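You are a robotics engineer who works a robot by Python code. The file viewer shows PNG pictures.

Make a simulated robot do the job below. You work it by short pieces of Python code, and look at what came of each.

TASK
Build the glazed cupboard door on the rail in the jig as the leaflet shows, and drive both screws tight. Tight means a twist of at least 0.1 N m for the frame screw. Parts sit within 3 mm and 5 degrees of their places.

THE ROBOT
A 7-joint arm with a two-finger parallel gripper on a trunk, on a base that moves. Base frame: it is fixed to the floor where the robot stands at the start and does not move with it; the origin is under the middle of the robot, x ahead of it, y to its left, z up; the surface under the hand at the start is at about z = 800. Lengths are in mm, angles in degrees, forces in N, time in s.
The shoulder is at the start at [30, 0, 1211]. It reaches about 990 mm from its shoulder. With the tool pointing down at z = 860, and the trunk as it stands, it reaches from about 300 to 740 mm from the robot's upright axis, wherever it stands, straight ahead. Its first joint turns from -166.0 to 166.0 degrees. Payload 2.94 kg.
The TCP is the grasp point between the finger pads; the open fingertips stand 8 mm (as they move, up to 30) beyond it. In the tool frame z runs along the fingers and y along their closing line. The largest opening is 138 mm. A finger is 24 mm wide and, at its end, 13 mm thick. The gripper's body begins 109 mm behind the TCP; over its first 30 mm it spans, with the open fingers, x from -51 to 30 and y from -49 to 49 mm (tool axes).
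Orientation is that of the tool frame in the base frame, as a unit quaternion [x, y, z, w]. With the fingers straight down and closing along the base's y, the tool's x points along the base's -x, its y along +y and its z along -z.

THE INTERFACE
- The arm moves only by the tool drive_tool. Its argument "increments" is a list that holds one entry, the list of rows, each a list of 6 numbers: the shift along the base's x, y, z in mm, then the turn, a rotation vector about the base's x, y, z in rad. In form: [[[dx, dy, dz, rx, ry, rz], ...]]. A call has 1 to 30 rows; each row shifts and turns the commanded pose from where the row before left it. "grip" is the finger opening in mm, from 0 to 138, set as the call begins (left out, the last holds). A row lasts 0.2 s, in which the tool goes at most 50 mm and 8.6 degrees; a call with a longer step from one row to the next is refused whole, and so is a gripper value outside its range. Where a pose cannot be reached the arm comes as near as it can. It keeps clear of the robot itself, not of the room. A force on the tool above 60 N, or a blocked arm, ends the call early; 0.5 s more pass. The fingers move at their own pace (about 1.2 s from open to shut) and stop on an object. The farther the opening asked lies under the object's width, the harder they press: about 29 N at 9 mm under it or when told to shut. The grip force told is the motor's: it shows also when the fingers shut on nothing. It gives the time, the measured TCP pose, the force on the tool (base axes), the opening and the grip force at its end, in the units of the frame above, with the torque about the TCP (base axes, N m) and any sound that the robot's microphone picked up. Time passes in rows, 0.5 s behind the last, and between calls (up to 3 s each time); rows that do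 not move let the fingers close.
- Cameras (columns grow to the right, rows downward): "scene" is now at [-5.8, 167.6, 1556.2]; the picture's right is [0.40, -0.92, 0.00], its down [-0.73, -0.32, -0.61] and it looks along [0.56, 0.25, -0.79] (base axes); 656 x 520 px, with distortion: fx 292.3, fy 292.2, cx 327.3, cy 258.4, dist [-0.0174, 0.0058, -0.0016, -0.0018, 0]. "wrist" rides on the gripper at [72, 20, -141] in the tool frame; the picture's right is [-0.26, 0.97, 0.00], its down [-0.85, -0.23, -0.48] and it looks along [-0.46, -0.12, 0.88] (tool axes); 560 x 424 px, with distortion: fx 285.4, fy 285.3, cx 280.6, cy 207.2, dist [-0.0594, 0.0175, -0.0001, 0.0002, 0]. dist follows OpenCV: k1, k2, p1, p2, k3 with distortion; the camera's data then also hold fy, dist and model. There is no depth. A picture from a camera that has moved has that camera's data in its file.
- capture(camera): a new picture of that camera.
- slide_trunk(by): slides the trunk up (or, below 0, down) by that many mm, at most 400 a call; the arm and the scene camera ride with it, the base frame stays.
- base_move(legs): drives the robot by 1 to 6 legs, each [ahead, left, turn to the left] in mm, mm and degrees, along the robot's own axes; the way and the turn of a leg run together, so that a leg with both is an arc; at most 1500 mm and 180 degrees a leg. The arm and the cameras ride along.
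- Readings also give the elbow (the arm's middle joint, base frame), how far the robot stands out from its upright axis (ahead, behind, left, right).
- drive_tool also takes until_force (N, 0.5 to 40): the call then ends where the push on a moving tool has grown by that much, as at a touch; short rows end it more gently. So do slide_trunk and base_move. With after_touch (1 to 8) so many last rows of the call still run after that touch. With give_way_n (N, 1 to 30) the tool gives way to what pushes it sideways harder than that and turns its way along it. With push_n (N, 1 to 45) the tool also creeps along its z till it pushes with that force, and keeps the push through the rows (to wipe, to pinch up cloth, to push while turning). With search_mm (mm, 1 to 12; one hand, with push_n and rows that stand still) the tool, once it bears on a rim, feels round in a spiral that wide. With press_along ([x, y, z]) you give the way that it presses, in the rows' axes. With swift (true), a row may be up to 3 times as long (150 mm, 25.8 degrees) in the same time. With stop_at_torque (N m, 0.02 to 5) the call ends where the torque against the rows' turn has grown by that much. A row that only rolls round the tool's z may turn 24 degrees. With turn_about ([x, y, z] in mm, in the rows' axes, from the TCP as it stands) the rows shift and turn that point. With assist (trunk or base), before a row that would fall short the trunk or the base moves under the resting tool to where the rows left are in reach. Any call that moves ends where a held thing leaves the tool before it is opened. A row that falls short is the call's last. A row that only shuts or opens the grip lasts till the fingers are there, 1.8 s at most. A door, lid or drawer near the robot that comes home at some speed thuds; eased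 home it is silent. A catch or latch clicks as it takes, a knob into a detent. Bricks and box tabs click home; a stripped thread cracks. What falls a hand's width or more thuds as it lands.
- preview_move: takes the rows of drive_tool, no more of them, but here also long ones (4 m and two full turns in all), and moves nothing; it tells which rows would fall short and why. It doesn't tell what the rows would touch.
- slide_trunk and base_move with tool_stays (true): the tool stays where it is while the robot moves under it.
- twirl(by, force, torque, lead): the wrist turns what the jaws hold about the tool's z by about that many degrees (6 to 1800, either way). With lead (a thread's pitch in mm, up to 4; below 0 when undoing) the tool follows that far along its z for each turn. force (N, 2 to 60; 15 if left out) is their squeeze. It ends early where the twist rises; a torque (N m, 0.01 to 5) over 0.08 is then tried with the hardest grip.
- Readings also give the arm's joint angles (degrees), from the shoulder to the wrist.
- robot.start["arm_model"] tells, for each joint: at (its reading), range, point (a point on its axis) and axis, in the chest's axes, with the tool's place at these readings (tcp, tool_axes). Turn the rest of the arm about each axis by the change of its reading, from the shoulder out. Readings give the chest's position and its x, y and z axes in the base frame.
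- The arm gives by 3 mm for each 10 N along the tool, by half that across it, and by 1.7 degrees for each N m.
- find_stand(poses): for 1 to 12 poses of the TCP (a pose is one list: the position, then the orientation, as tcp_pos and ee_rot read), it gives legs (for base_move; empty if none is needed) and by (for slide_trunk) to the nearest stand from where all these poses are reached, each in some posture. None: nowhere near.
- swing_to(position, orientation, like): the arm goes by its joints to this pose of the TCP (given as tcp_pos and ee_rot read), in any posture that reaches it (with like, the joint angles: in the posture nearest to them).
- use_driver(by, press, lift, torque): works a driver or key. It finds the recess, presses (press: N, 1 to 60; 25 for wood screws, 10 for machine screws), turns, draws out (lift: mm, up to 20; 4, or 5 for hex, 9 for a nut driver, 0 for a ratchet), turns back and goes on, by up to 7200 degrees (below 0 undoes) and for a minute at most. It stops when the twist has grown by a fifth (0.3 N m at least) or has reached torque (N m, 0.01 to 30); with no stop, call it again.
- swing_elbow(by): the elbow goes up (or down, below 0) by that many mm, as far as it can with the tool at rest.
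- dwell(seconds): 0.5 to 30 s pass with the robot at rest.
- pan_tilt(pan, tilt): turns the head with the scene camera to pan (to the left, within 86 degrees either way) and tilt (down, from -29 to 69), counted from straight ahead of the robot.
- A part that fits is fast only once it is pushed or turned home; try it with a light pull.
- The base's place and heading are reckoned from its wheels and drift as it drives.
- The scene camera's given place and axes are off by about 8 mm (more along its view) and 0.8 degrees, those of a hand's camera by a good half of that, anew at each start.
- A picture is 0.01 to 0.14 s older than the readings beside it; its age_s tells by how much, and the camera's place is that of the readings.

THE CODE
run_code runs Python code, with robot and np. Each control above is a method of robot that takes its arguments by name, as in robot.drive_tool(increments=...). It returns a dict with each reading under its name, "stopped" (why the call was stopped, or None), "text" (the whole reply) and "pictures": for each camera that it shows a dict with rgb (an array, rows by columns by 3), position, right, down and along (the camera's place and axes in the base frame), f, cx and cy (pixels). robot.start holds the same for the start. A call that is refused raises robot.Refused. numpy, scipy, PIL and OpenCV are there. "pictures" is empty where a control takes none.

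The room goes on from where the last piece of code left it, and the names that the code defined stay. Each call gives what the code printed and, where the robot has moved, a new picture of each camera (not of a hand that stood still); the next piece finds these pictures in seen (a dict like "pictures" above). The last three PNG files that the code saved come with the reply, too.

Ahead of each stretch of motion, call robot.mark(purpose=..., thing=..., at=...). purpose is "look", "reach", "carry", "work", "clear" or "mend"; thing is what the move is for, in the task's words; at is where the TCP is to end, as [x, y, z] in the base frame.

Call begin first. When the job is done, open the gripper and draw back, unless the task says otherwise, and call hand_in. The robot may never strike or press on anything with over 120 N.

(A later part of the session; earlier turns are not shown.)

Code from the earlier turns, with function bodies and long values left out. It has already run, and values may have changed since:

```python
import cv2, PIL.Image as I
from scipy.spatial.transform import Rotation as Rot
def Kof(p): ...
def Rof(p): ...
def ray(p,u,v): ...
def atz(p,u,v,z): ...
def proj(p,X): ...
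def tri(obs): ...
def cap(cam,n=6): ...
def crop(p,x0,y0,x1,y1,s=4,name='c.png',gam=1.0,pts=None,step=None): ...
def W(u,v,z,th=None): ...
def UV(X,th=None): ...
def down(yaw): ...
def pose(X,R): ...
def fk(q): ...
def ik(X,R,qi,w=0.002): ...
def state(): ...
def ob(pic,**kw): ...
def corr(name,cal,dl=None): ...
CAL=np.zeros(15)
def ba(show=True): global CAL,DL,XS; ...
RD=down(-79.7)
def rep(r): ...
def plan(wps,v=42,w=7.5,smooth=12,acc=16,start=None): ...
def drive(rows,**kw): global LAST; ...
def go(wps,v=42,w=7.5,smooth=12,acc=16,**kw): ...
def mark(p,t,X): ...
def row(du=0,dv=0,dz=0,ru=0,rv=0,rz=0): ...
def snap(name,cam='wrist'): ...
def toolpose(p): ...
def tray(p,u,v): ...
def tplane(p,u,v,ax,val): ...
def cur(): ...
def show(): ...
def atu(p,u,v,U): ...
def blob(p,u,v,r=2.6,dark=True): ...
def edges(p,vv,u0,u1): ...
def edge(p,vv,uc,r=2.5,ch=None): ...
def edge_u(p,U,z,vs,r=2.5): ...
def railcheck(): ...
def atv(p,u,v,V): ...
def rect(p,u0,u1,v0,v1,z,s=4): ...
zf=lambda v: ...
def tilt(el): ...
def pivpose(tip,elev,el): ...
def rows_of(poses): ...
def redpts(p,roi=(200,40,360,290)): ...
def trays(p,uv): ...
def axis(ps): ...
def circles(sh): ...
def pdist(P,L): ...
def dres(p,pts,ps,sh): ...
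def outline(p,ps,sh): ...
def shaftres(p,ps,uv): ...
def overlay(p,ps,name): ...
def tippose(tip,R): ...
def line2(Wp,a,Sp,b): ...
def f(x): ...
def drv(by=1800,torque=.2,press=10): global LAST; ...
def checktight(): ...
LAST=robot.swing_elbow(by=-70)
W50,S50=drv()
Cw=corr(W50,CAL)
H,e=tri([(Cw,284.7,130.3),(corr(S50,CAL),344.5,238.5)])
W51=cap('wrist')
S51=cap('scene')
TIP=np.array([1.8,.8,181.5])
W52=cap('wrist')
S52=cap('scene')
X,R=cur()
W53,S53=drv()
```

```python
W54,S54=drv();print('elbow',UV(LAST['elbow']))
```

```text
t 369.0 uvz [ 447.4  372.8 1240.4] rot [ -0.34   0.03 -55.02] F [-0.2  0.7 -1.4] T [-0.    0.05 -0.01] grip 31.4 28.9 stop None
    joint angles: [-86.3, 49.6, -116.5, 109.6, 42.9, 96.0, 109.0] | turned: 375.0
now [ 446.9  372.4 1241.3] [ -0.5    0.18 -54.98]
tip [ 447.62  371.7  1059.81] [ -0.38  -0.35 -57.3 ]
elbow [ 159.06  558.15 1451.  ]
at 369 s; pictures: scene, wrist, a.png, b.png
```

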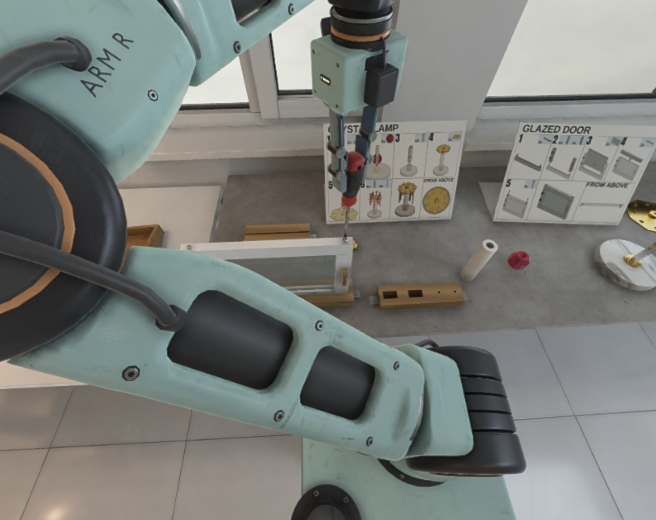

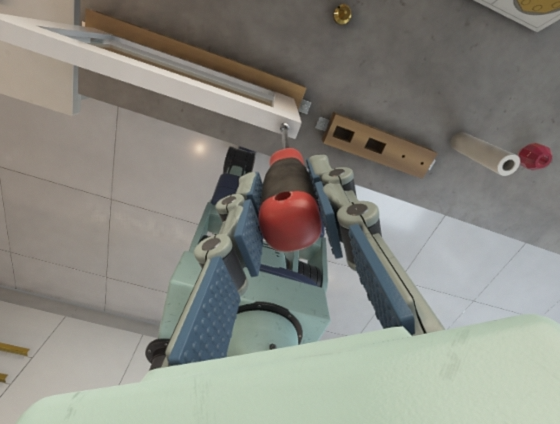

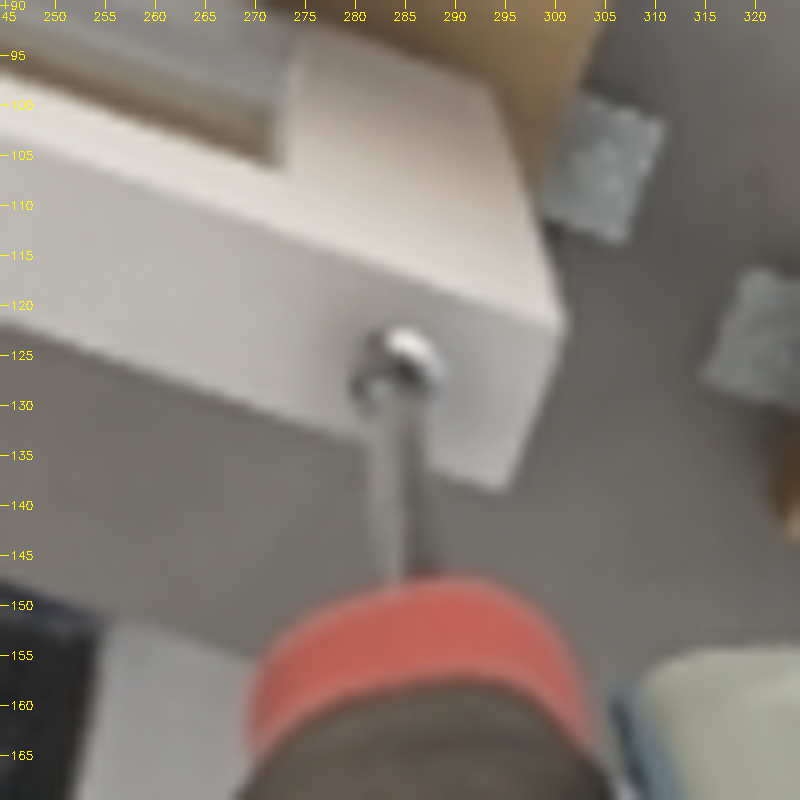

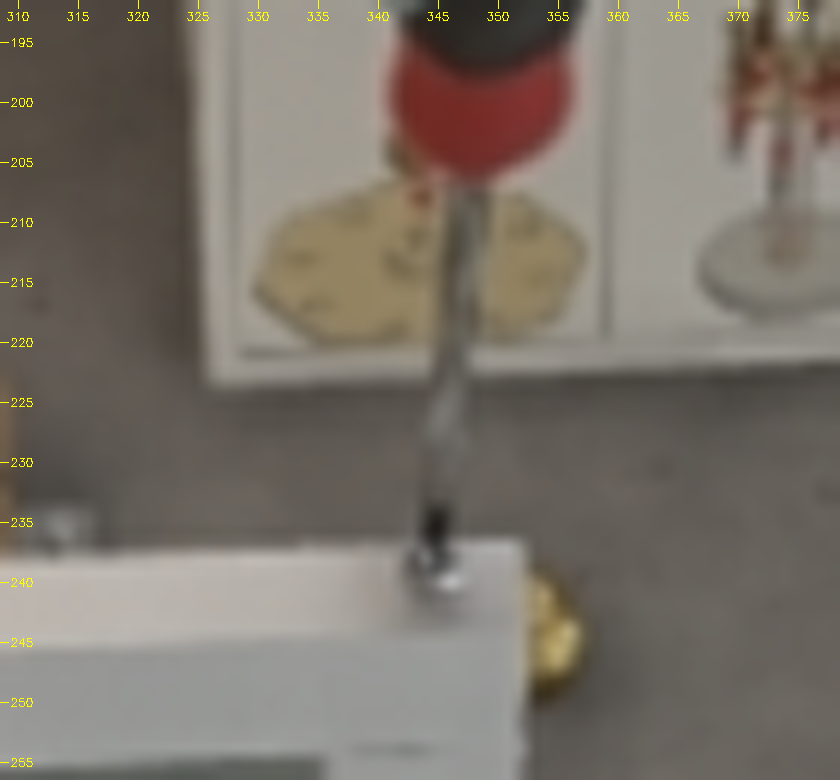

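```python
ims=[]
for n,S in (('51',S51),('52',S52),('53',S53),('54',S54)):
    b=blob(S,346.1,239.8,1.6,dark=False);g=blob(S,355.5,245,2,dark=False)
    print(n,np.round(b,2),atu(corr(S,CAL),*b,445),S['position'],np.round(blob(S,454,291.5),2))
    ims.append(cv2.resize(S['rgb'][228:258,334:356],None,fx=14,fy=14,interpolation=cv2.INTER_CUBIC))
I.fromarray(np.hstack(ims)).save('a.png')
ims=[]
for Wp in (W51,W53,W54,W42):
    ims.append(cv2.resize(Wp['rgb'][110:142,270:302],None,fx=10,fy=10,interpolation=cv2.INTER_CUBIC))
I.fromarray(np.hstack(ims)).save('b.png')
```

```text
51 [346.81 239.75] [ 445.    367.61 1057.24] [  -4.3  433.6 1549.5] [454.35 291.31]
52 [347.   239.74] [ 445.    367.4  1057.88] [  -3.3  433.8 1549.5] [454.33 291.3 ]
53 [346.94 239.73] [ 445.    367.52 1056.69] [  -3.9  433.8 1548.6] [454.44 291.1 ]
54 [346.8  239.77] [ 445.    367.73 1056.47] [  -4.   433.7 1548.6] [454.44 291.12]
at 369 s; pictures: a.png, b.png
```

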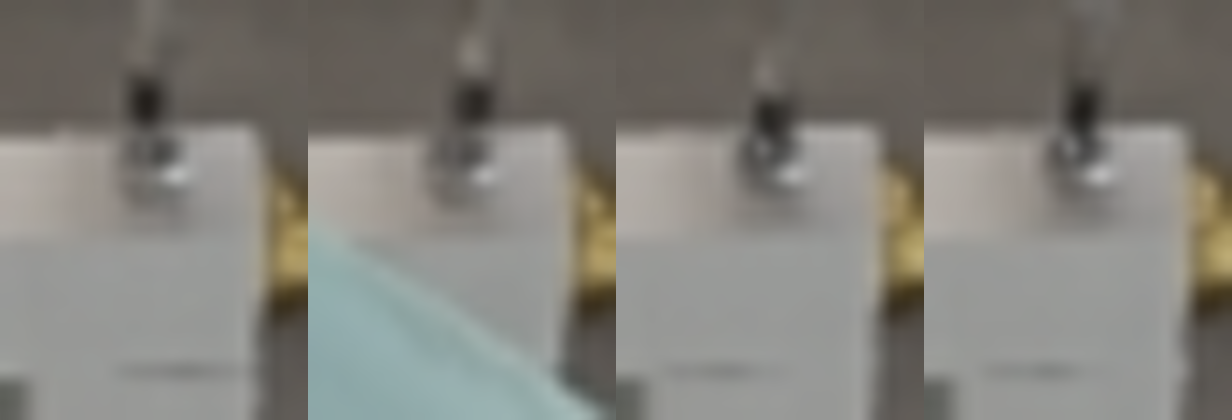

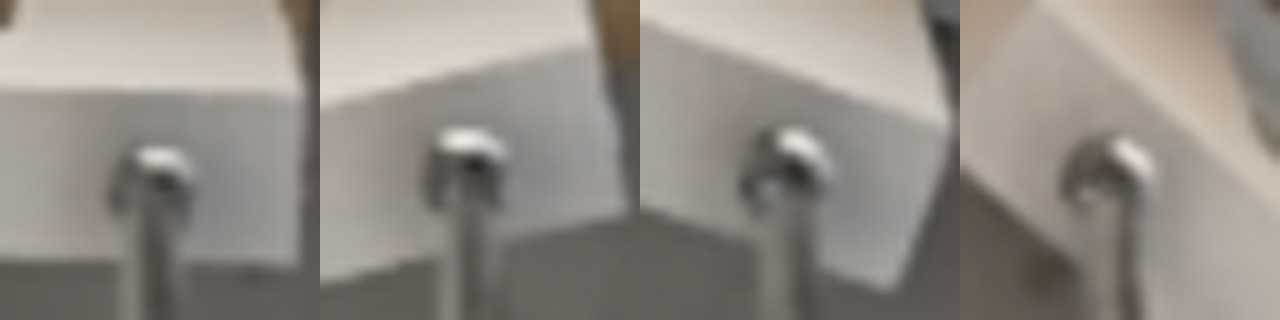

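```python
X,R=cur()
drive([row(.6,.4,-3),row(dz=-2)]+[row()]*4,push_n=8);show()
X,R=cur();print('tip',UV(X+R.apply(TIP)))
W55=cap('wrist');S55=cap('scene');crop(W55,255,100,315,160,14,'a.png',gam=.8,step=5);crop(S55,315,195,385,260,14,'b.png',step=5)
```

```text
t 370.4 uvz [ 446.6  372.7 1235.4] rot [ -0.34   0.03 -55.02] F [-0.7 -0.3  6.1] T [0.01 0.05 0.02] grip 31.4 28.8 stop None
    mean force: [-0.65, -0.33, 8.95] | joint angles: [-86.2, 50.0, -115.9, 110.3, 43.3, 95.3, 108.8] | joints allow a turn about the tool's z of: [80.0, -60.0]
now [ 448.9  373.5 1234.1] [ -0.39   0.06 -55.  ]
tip [ 450.13  372.88 1052.61]
at 371 s; pictures: scene, wrist, a.png, b.png
```

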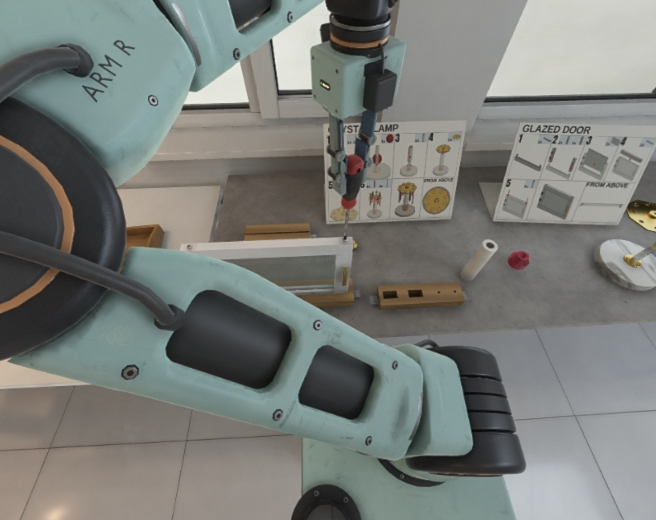

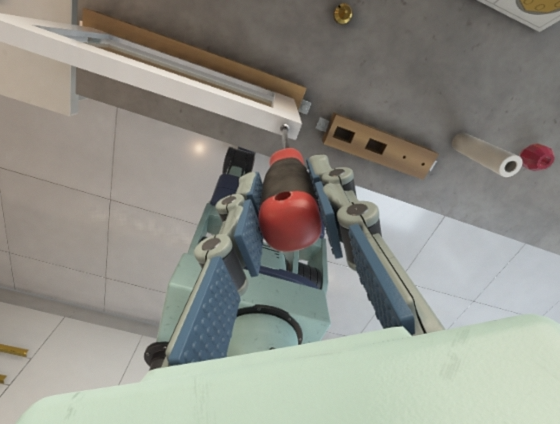

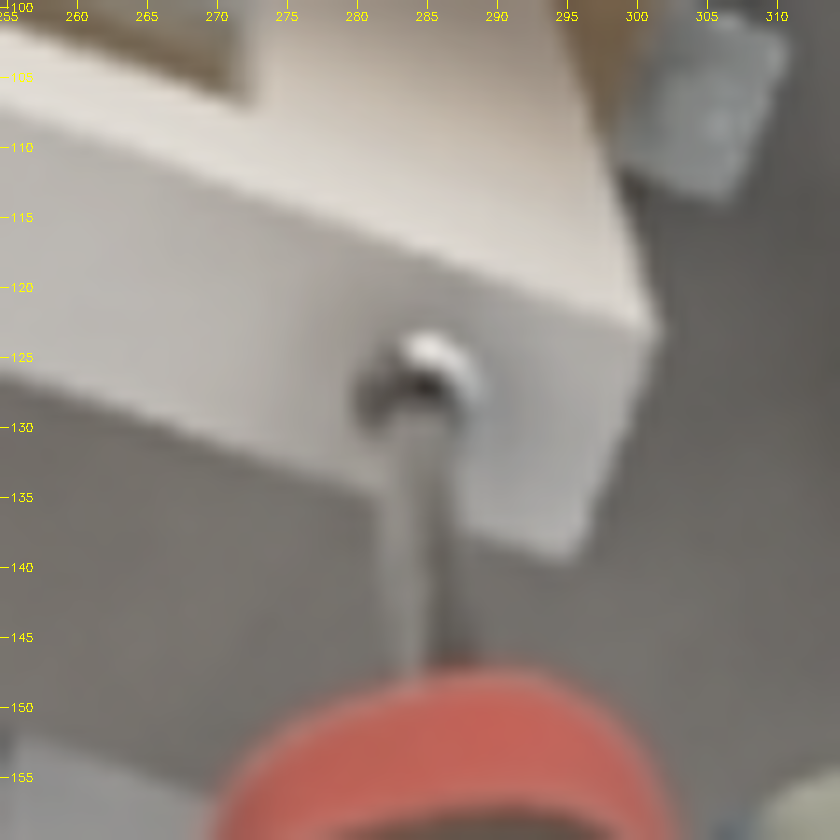

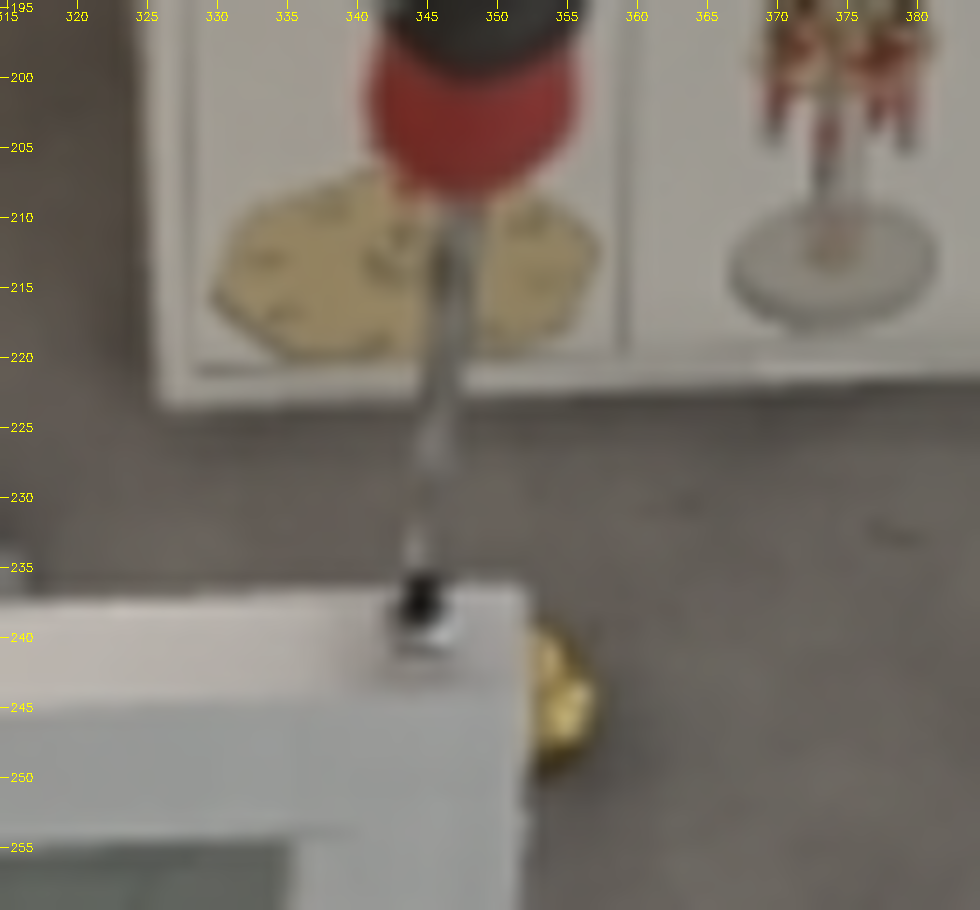

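```python
X,R=cur()
mark('mend','frame screw',X+[0,0,16])
drive([row(dz=8),row(dz=11)]);show()
LAST=robot.base_move(legs=[[0,-320,0]],tool_stays=True);rep(LAST);show();print('elbow',UV(LAST['elbow']),LAST['robot x, y, heading'])
W56=cap('wrist');S56=cap('scene');crop(W56,255,100,315,160,14,'a.png',gam=.8,step=5)
X,R=cur();t=X+R.apply(TIP);print('tip',UV(t))
u,v=proj(corr(S56,CAL),t)[0].astype(int);crop(S56,u-35,v-40,u+35,v+25,14,'b.png',step=5)
```

```text
t 371.4 uvz [ 448.7  373.1 1250.6] rot [ -0.34   0.03 -55.02] F [ 0.4 -0.3 -0.5] T [-0.03  0.02  0.01] grip 31.4 29.0 stop None
    joint angles: [-86.2, 49.2, -117.0, 108.1, 42.5, 97.1, 109.5] | joints allow a turn about the tool's z of: [80.0, -60.0]
now [ 448.7  373.3 1250.7] [ -0.45   0.2  -54.89]
t 378.6 uvz [ 452.3  363.7 1250.2] rot [ -0.41   0.12 -55.63] F [-0.6 -0.8 -1.4] T [ 0.01 -0.01  0.  ] grip 31.4 29.1 stop None
    joint angles: [-90.5, 61.5, -104.1, 72.3, 65.3, 110.7, 154.8]
now [ 453.2  364.5 1251. ] [ -0.45   0.05 -55.69]
elbow [ 140.6   280.38 1388.2 ] [77.2, -16.3, 9.0]
tip [ 454.41  363.7  1069.45]
at 379 s; pictures: scene, wrist, a.png, b.png
```

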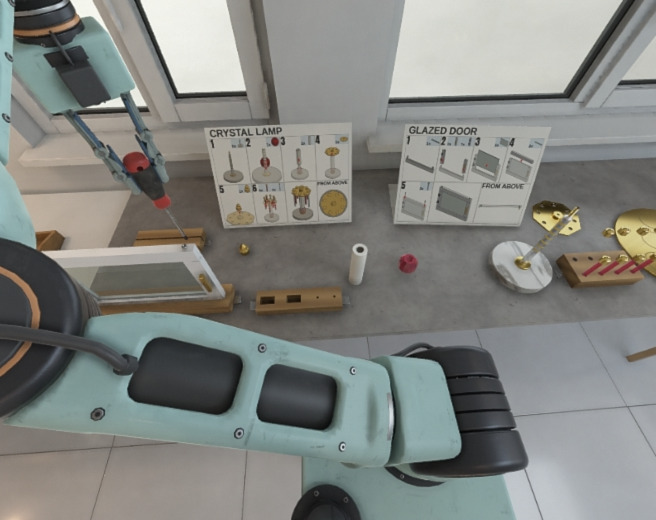

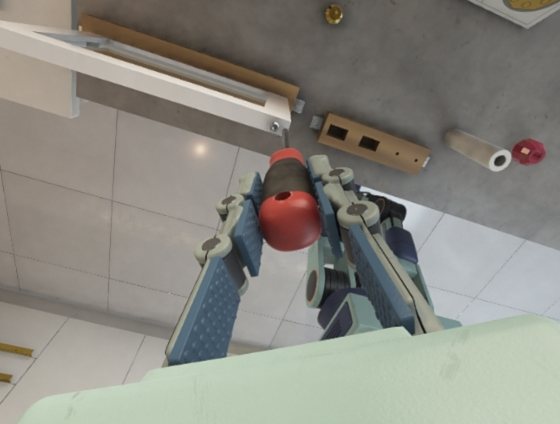

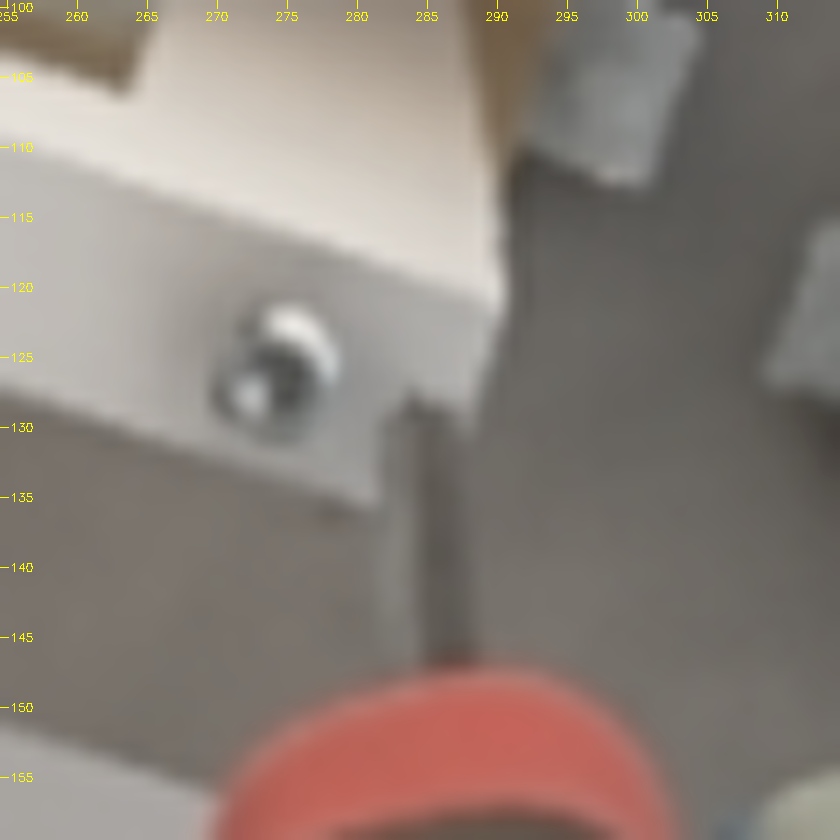

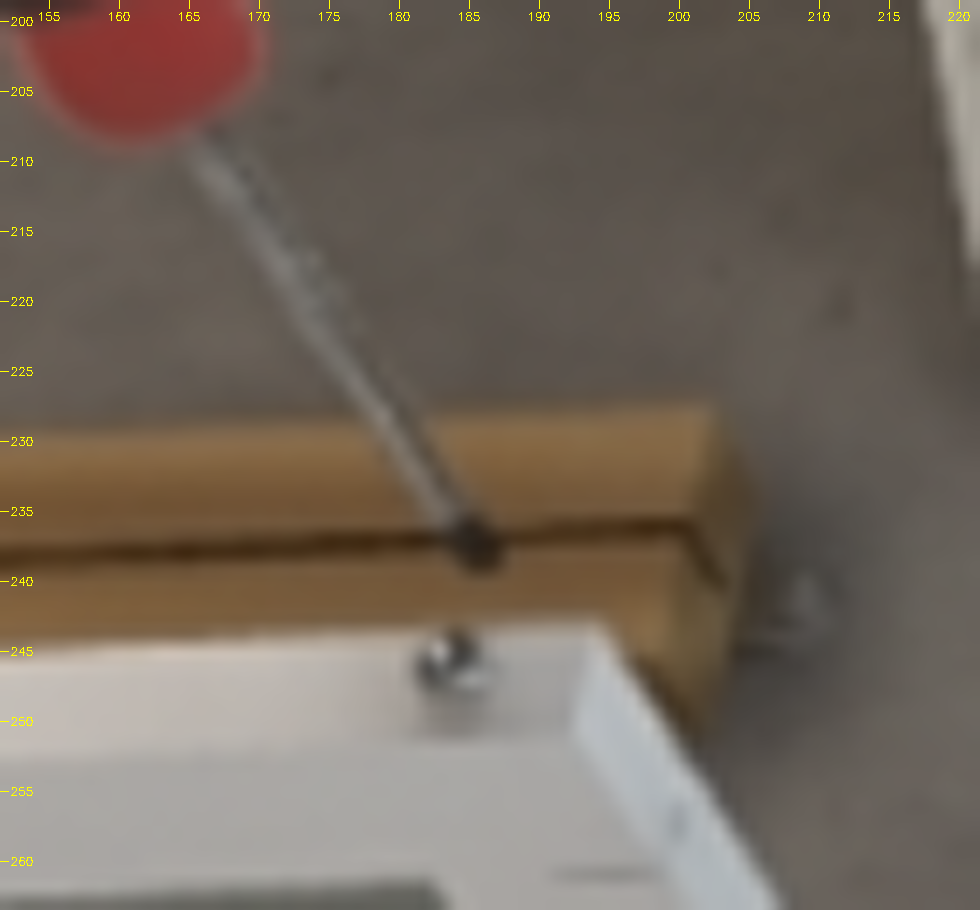

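```python
Cw,Cs=corr(W56,CAL),corr(S56,CAL)
H,e=tri([(Cw,274.2,126.3),(Cs,183.8,245.6)]);print('head',UV(H),e)
K,e=tri([(Cw,290.8,121.7),(Cs,194.3,243)]);print('corner',UV(K),e)
TIP=tplane(W56,284.3,128.0,2,181.5);print(TIP)
h=UV(atz(Cw,274.2,126.3,1055.5));print(h)
T,_=tippose((h[0],h[1],1061.5),RD)
mark('reach','frame screw',T)
go([(T,RD)],v=42,w=8.3,acc=25);show()
def peek():
    Wp=cap('wrist');Sp=cap('scene');crop(Wp,255,100,315,160,14,'a.png',gam=.8,step=5)
    X,R=cur();t=X+R.apply(TIP);print('tip',UV(t))
    u,v=proj(corr(Sp,CAL),t)[0].astype(int);crop(Sp,u-35,v-40,u+35,v+25,14,'b.png',step=5);return Wp,Sp
W57,S57=peek()
```

```text
head [ 449.63  374.58 1055.86] [array([-0.2,  0.1]), array([ 0.1, -0.1])]
corner [ 459.78  357.34 1049.87] [array([-0.2,  0. ]), array([ 0.1, -0. ])]
[  1.9    0.84 181.5 ]
[ 449.7   374.34 1055.5 ]
t 381.0 uvz [ 447.1  369.8 1242.7] rot [0.18 0.15 0.  ] F [ 0.2 -0.3 -1.2] T [0.05 0.   0.03] grip 31.4 28.5 stop None
    joint angles: [-93.3, 47.9, -85.3, 73.7, 48.5, 97.5, 107.7] | joints allow a turn about the tool's z of: [70.0, -310.0]
now [ 447.7  370.5 1244.5] [ 0.15  0.12 -0.04]
tip [ 448.11  372.88 1062.96]
at 381 s; pictures: scene, wrist, a.png, b.png
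```

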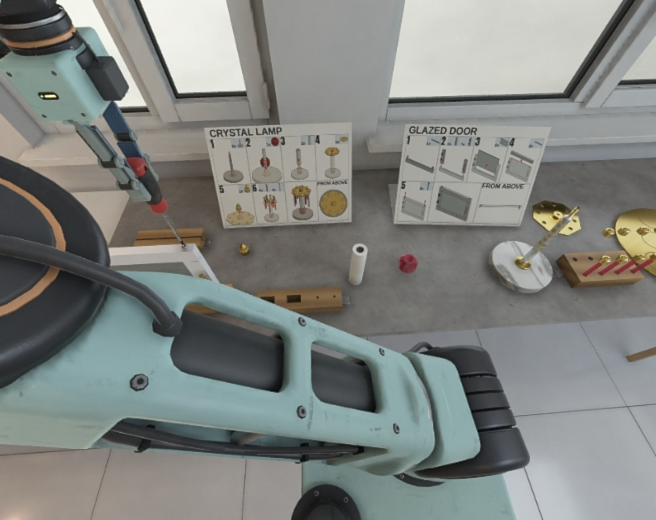

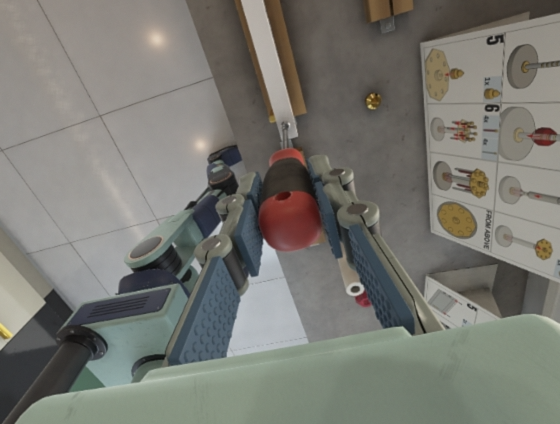

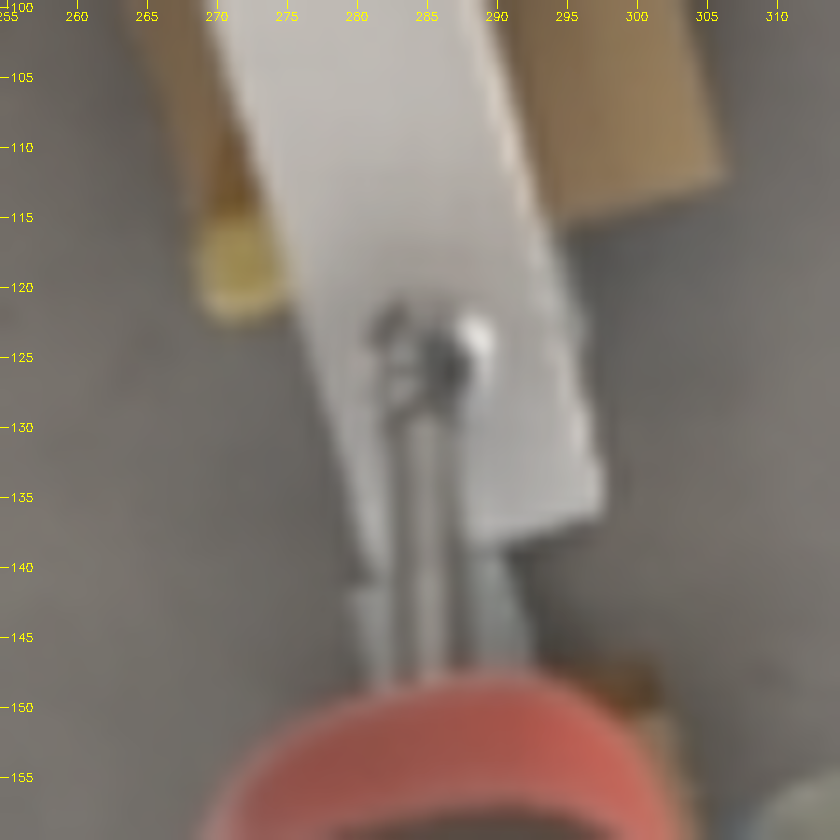

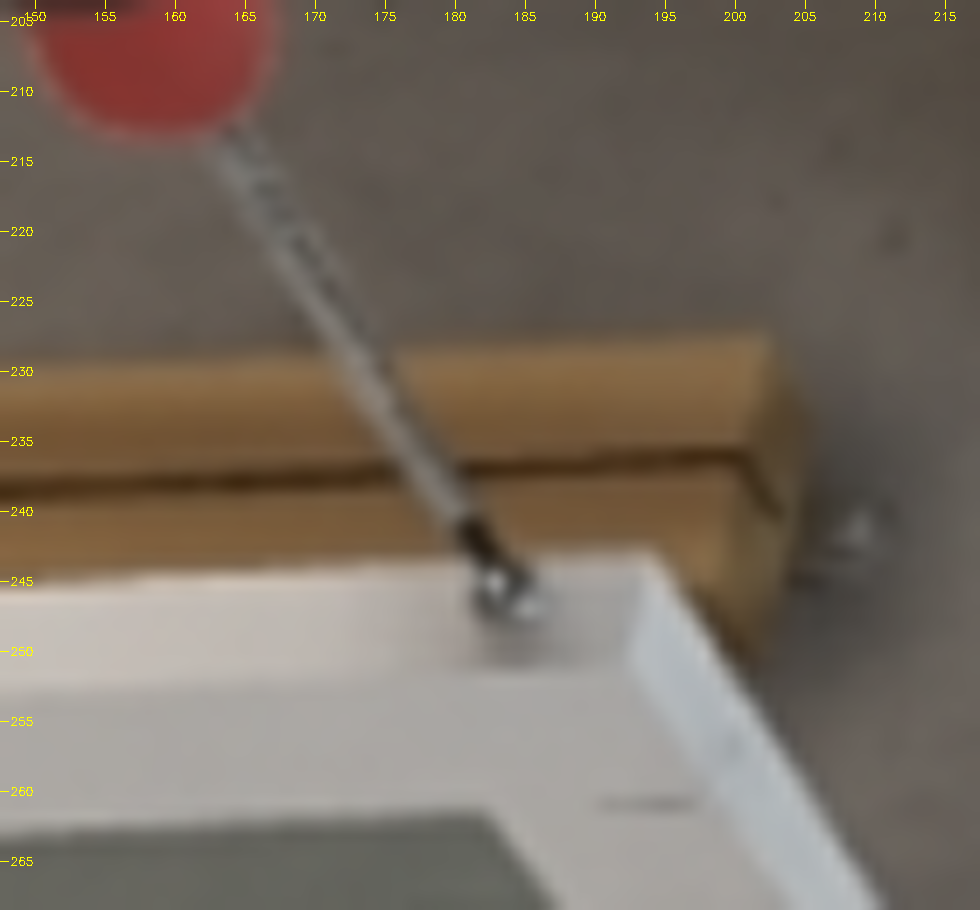

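```python
drive([row(1.2,.7,-1.5)]);show()
mark('work','frame screw',W(448.8,372.4,1231))
W58,S58=drv();print('elbow',UV(LAST['elbow']))
```

```text
t 381.5 uvz [ 448.   370.3 1240. ] rot [0.18 0.15 0.  ] F [ 0.3 -0.5 -0.4] T [ 0.01 -0.01  0.03] grip 31.4 28.9 stop None
    joint angles: [-93.0, 48.1, -85.1, 73.5, 48.7, 97.4, 107.7] | joints allow a turn about the tool's z of: [70.0, -310.0]
now [ 447.9  371.6 1241.6] [ 0.24  0.17 -0.01]
t 438.8 uvz [ 446.5  375.7 1237.7] rot [ -0.58  -0.03 -35.46] F [ 0.1 -0.3 -0.1] T [ 0.   -0.05  0.  ] grip 31.4 29.0 stop None
    joint angles: [-85.1, 34.1, -56.9, 72.6, 27.6, 87.9, 156.5] | turned: 583.0
now [ 448.5  375.6 1239. ] [ -0.58  -0.08 -35.47]
tip [ 449.97  374.83 1057.48] [ -0.1   -0.57 -57.3 ]
elbow [ 155.78  184.93 1494.6 ]
at 439 s; pictures: scene, wrist, a.png, b.png
```

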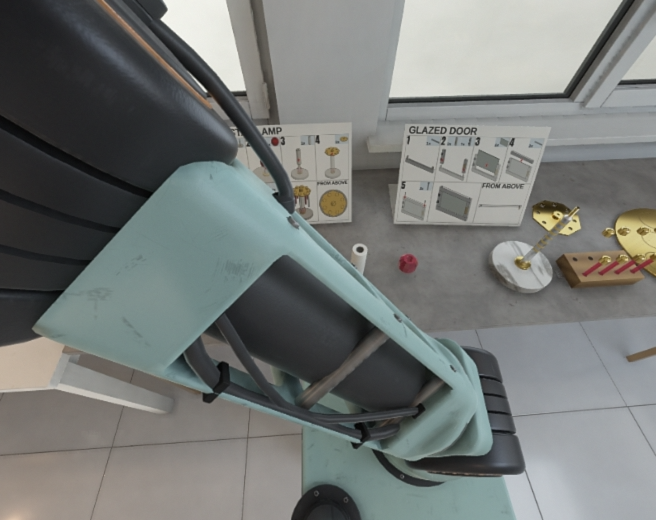

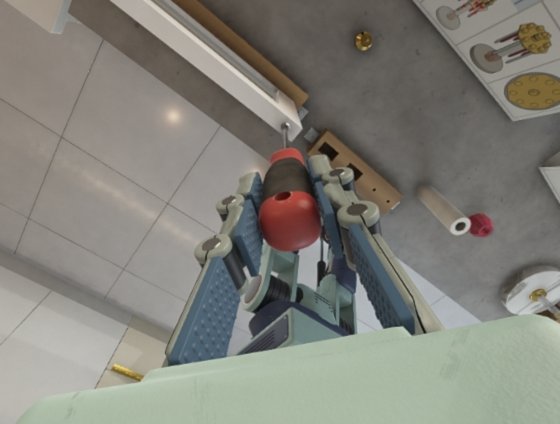

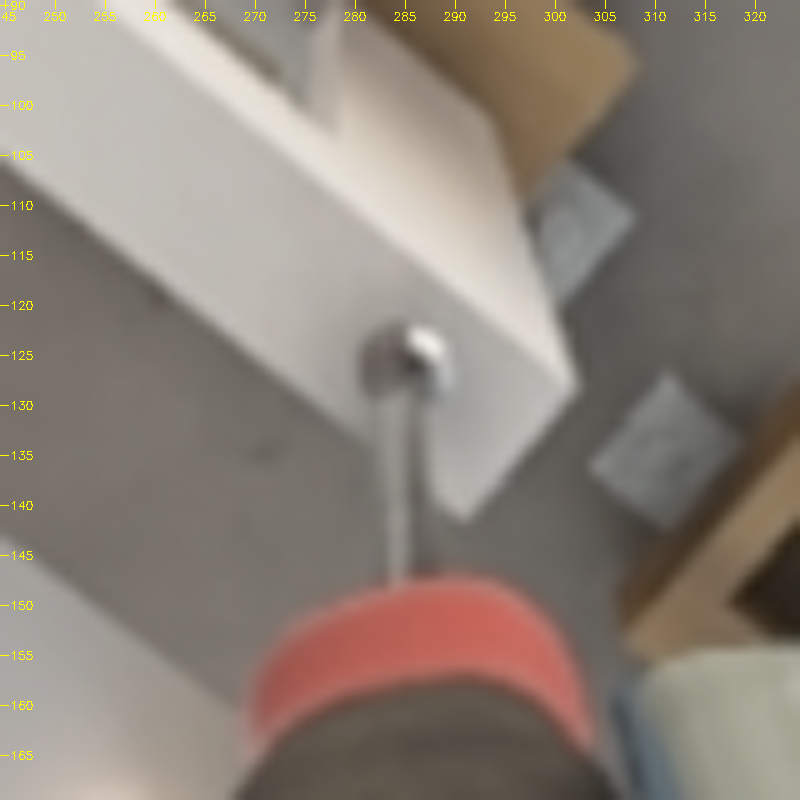

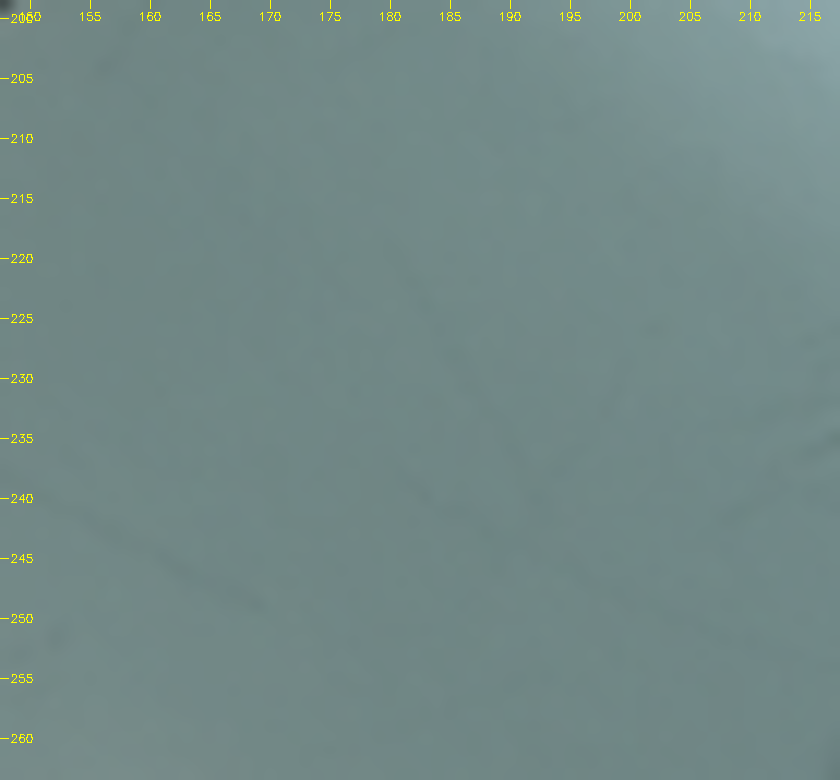

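```python
W59,S59=drv();print('elbow',UV(LAST['elbow']))
```

```text
t 473.4 uvz [ 447.5  373.2 1230.2] rot [ -0.97  -1.04 176.02] F [-0.2 -0.9  0. ] T [ 0.    0.02 -0.02] grip 31.4 28.7 stop the twist has grown
    joint angles: [-48.3, 23.6, 3.3, 75.3, -1.3, 80.2, -35.4] | turned: 602.0 | stopped: the twist has grown
now [ 447.4  373.6 1232.2] [ -0.76  -1.3  175.97]
tip [ 448.07  374.34 1050.65] [  0.52   0.83 -57.29]
elbow [ 220.14  100.05 1522.9 ]
at 473 s; pictures: scene, wrist, a.png, b.png
```

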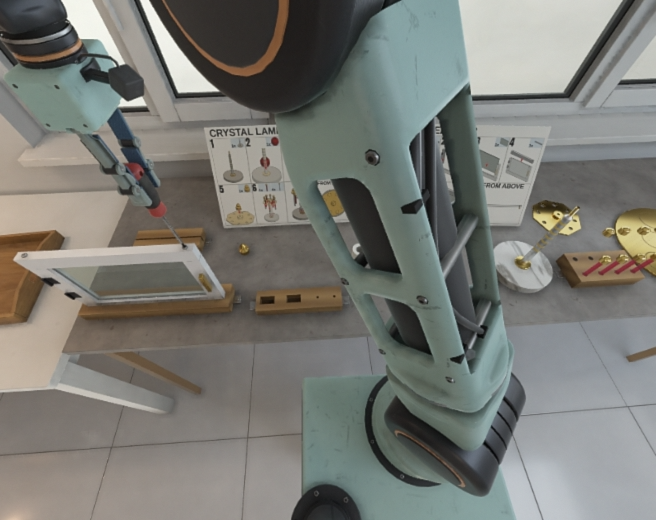

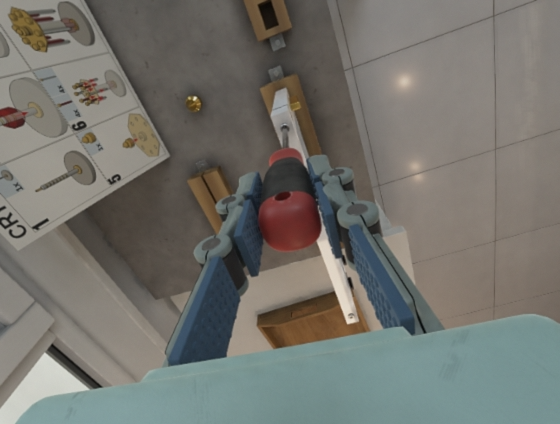

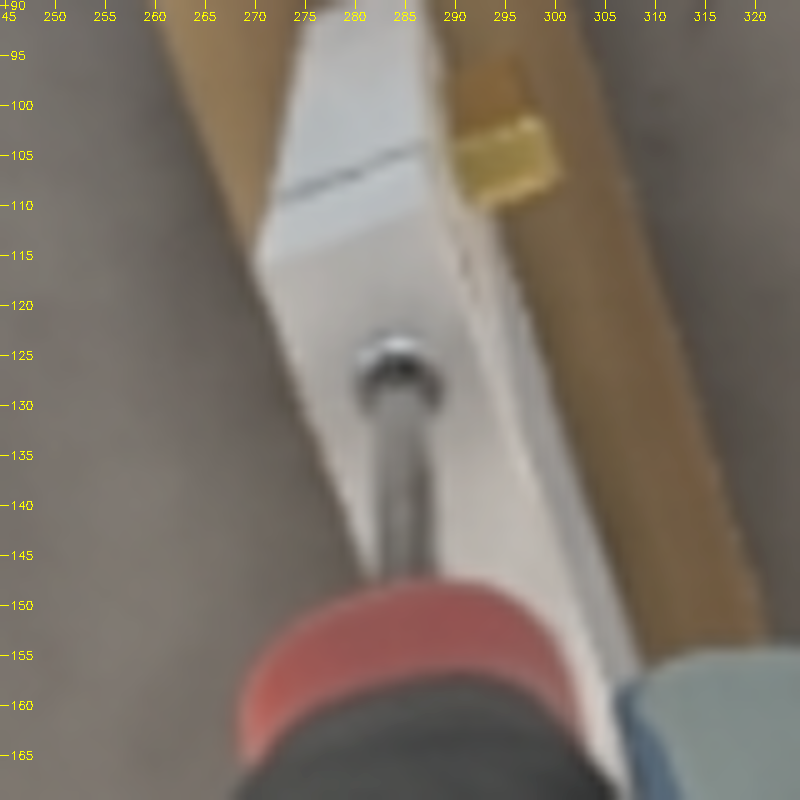

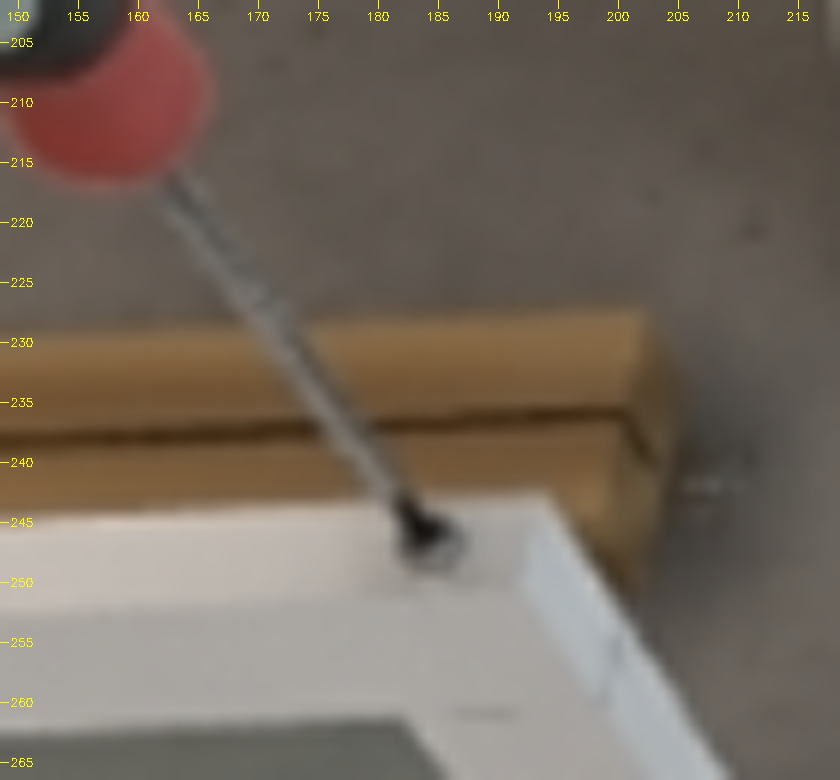

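```python
checktight()
W60,S60=peek()
```

```text
t 475.5 uvz [ 447.3  375.7 1231.7] rot [ -1.23  -0.13 170.67] F [0.2 0.1 0. ] T [-0.    0.03  0.02] grip 31.4 28.4 stop stopped in row 9: the torque grew by the amount asked; the commanded pose is now the measured one
    joint angles: [-49.3, 23.9, 2.5, 74.9, -1.6, 80.6, -29.8] | joints allow a turn about the tool's z of: [240.0, -150.0] | stopped in row 9: the torque grew by the amount asked; the commanded pose is now the measured one
now [ 447.3  373.9 1231. ] [ -1.29  -0.3  170.63]
tip [ 448.95  372.53 1049.55]
tip [ 448.95  372.53 1049.55]
at 476 s; pictures: scene, wrist, a.png, b.png
```

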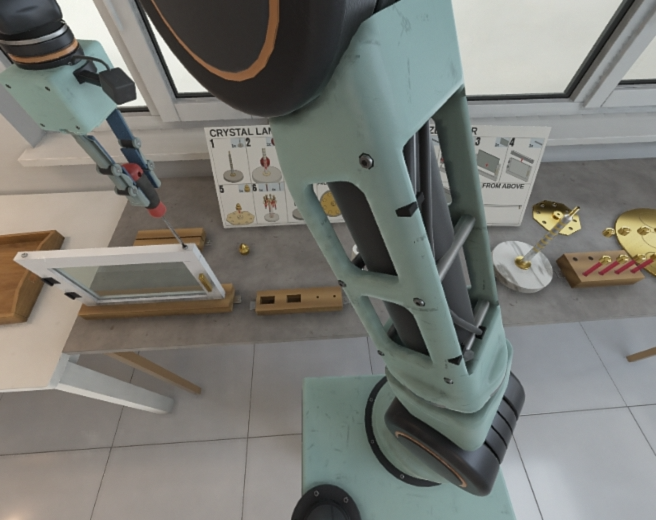

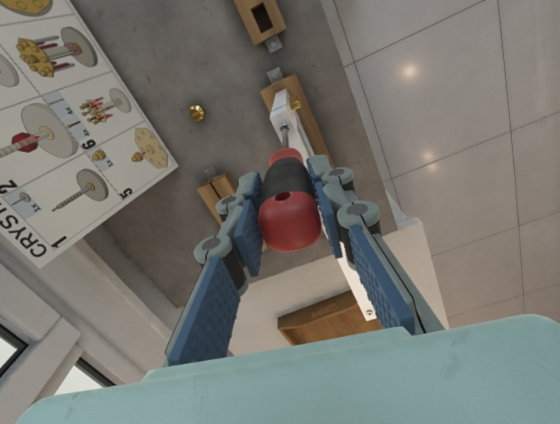

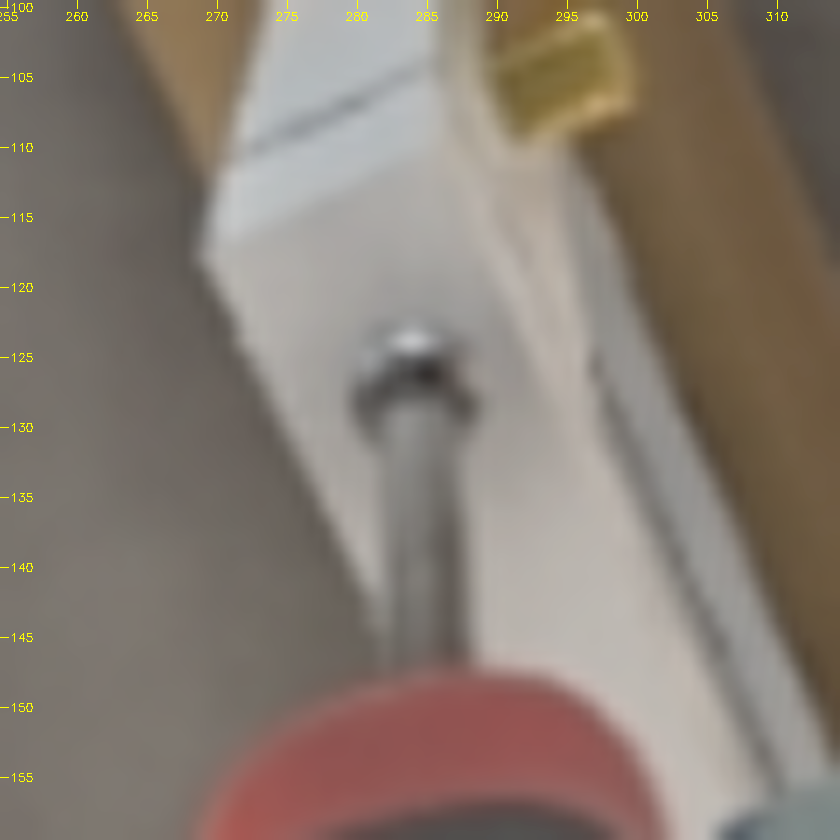

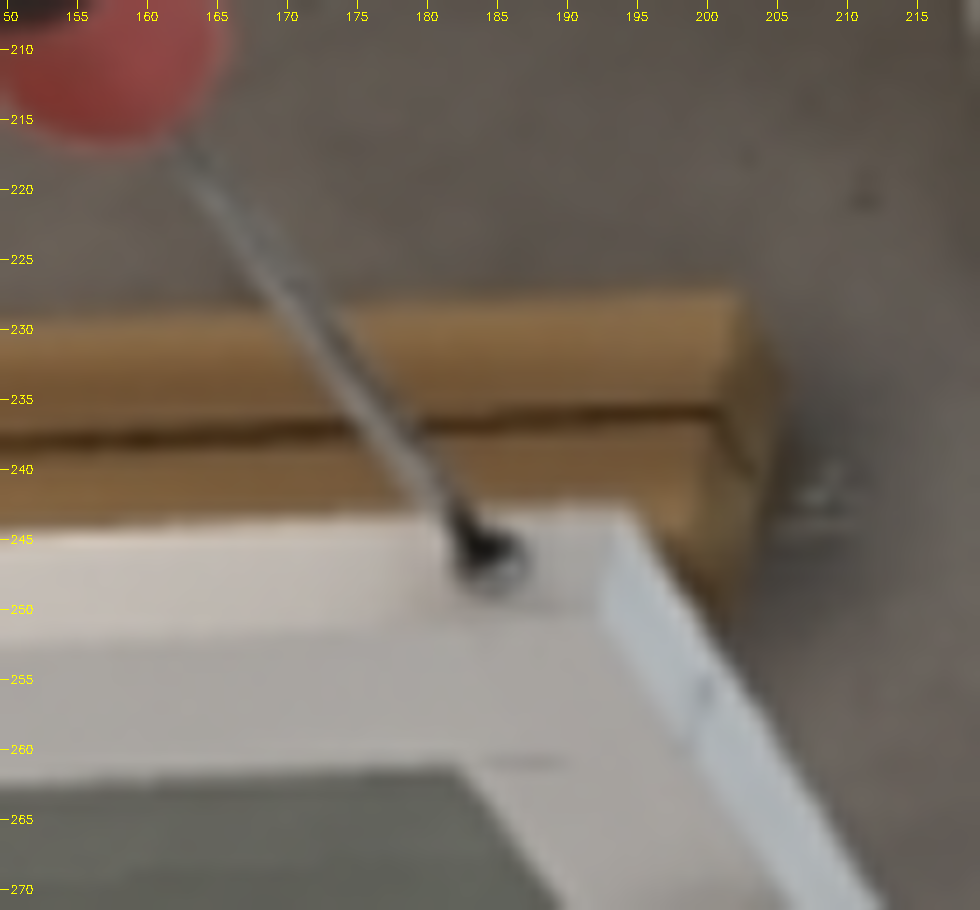

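```python
X,R=cur()
R45=tilt(45)
T,_=tippose((634,172,808),R45);print(UV(T))
PV=np.array([0,0,26.]);LD=155.5
mark('carry','screwdriver',pivpose((634,172,800),5,45)[0])
wps=[(X+[0,0,35],R),(W(540,230,1235),down(-79.7+95)),(W(620,90,1110),Rot.from_rotvec(np.radians(15)*W(1,0,0))*down(-79.7+25)),(T+[0,0,60],R45),(T,R45)]
rows=[row(dz=5),row(dz=9)]+plan(wps,v=44,w=8.2,acc=15,smooth=10,start=(X+[0,0,14],R))
print(len(rows))
A,B=rows[:30],rows[30:]
print(robot.preview_move(increments=[A])['text'])
Xc,Rc=X.copy(),R
for r_ in rows:
    Xc=Xc+r_[:3];Rc=Rot.from_rotvec(r_[3:])*Rc;print(UV(Xc).round(0),UV(Xc+Rc.apply(TIP)).round(0),end=' | ')
```

```text
[633.16  42.32 935.  ]
30
every row is in reach
[ 447.  374. 1236.] [ 449.  373. 1055.] | [ 447.  374. 1245.] [ 449.  373. 1064.] | [ 447.  374. 1254.] [ 449.  372. 1073.] | [ 451.  369. 1265.] [ 452.  367. 1083.] | [ 459.  355. 1262.] [ 461.  354. 1080.] | [ 469.  340. 1259.] [ 470.  339. 1077.] | [ 479.  325. 1255.] [ 479.  324. 1074.] | [ 489.  310. 1252.] [ 488.  309. 1071.] | [ 498.  295. 1249.] [ 498.  294. 1067.] | [ 508.  279. 1246.] [ 507.  279. 1064.] | [ 518.  264. 1242.] [ 517.  264. 1061.] | [ 528.  249. 1239.] [ 526.  249. 1058.] | [ 537.  234. 1236.] [ 535.  235. 1054.] | [ 547.  219. 1225.] [ 542.  223. 1043.] | [ 555.  203. 1211.] [ 549.  213. 1030.] | [ 564.  187. 1197.] [ 556.  203. 1016.] | [ 573.  172. 1183.] [ 565.  193. 1003.] | [ 582.  156. 1169.] [574. 183. 990.] | [ 591.  141. 1155.] [583. 173. 977.] | [ 600.  125. 1141.] [594. 163. 964.] | [ 609.  109. 1127.] [605. 152. 951.] | [ 618.   94. 1113.] [617. 142. 938.] | [ 622.   83. 1092.] [619. 145. 922.] | [ 625.   73. 1069.] [620. 154. 906.] | [ 627.   63. 1045.] [623. 161. 892.] | [ 630.   53. 1022.] [627. 167. 880.] | [633.  44. 997.] [633. 172. 868.] |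 [633.  42. 964.] [634. 172. 837.] | [633.  42. 942.] [634. 172. 815.] | [633.  42. 935.] [634. 172. 808.] |
at 476 s; pictures: scene, wrist
```

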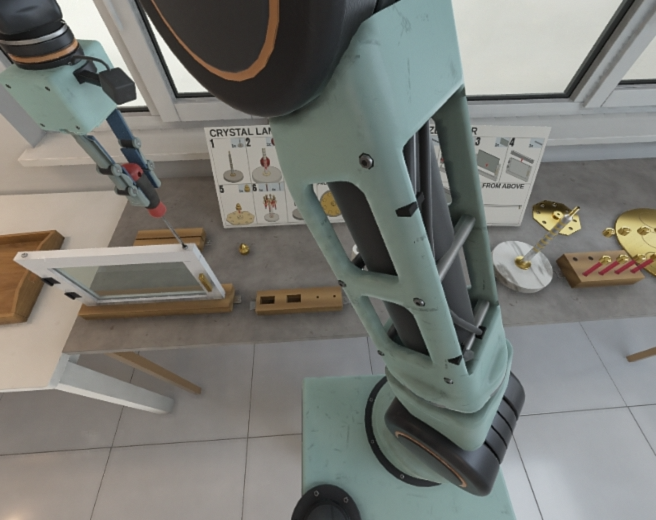

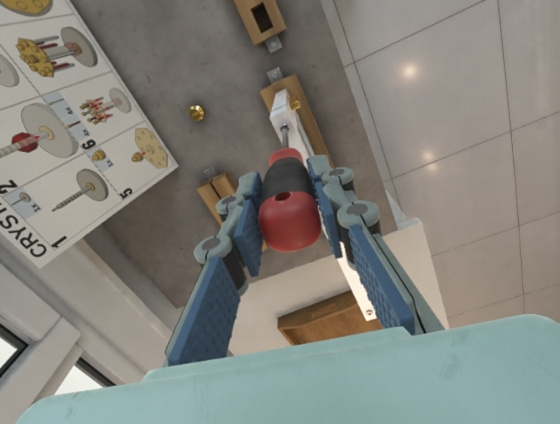

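```python
drive(A);show()
W61=cap('wrist');S61=cap('scene');crop(S61,230,150,470,320,5,'a.png',step=10)
X,R=cur();print('tip',UV(X+R.apply(TIP)),'elbow',UV(LAST['elbow']))
C=corr(S56,CAL);print('leaflet',UV(atz(C,394,224.5,797)),UV(atz(C,521,226,797)),'tube',UV(atz(C,360,250,945)),'bead',UV(atz(C,408,264,815)))
```

```text
t 481.9 uvz [635.2  42.9 933.3] rot [44.73  0.14  0.13] F [-0.5 -0.6  0.5] T [-0.05  0.03  0.01] grip 31.4 29.2 stop None
    joint angles: [1.6, 55.4, -14.2, 89.8, 62.2, 68.1, 35.7] | joints allow a turn about the tool's z of: [140.0, -290.0]
now [636.4  43.9 933.9] [44.8   0.17  0.29]
tip [636.45 173.09 806.48] elbow [ 417.27  -51.74 1388.6 ]
leaflet [ 694.72 -158.79  797.  ] [ 663.06 -583.1   797.  ] tube [494.54  -6.72 945.  ] bead [ 526.43 -165.8   815.  ]
at 482 s; pictures: scene, wrist, a.png
```

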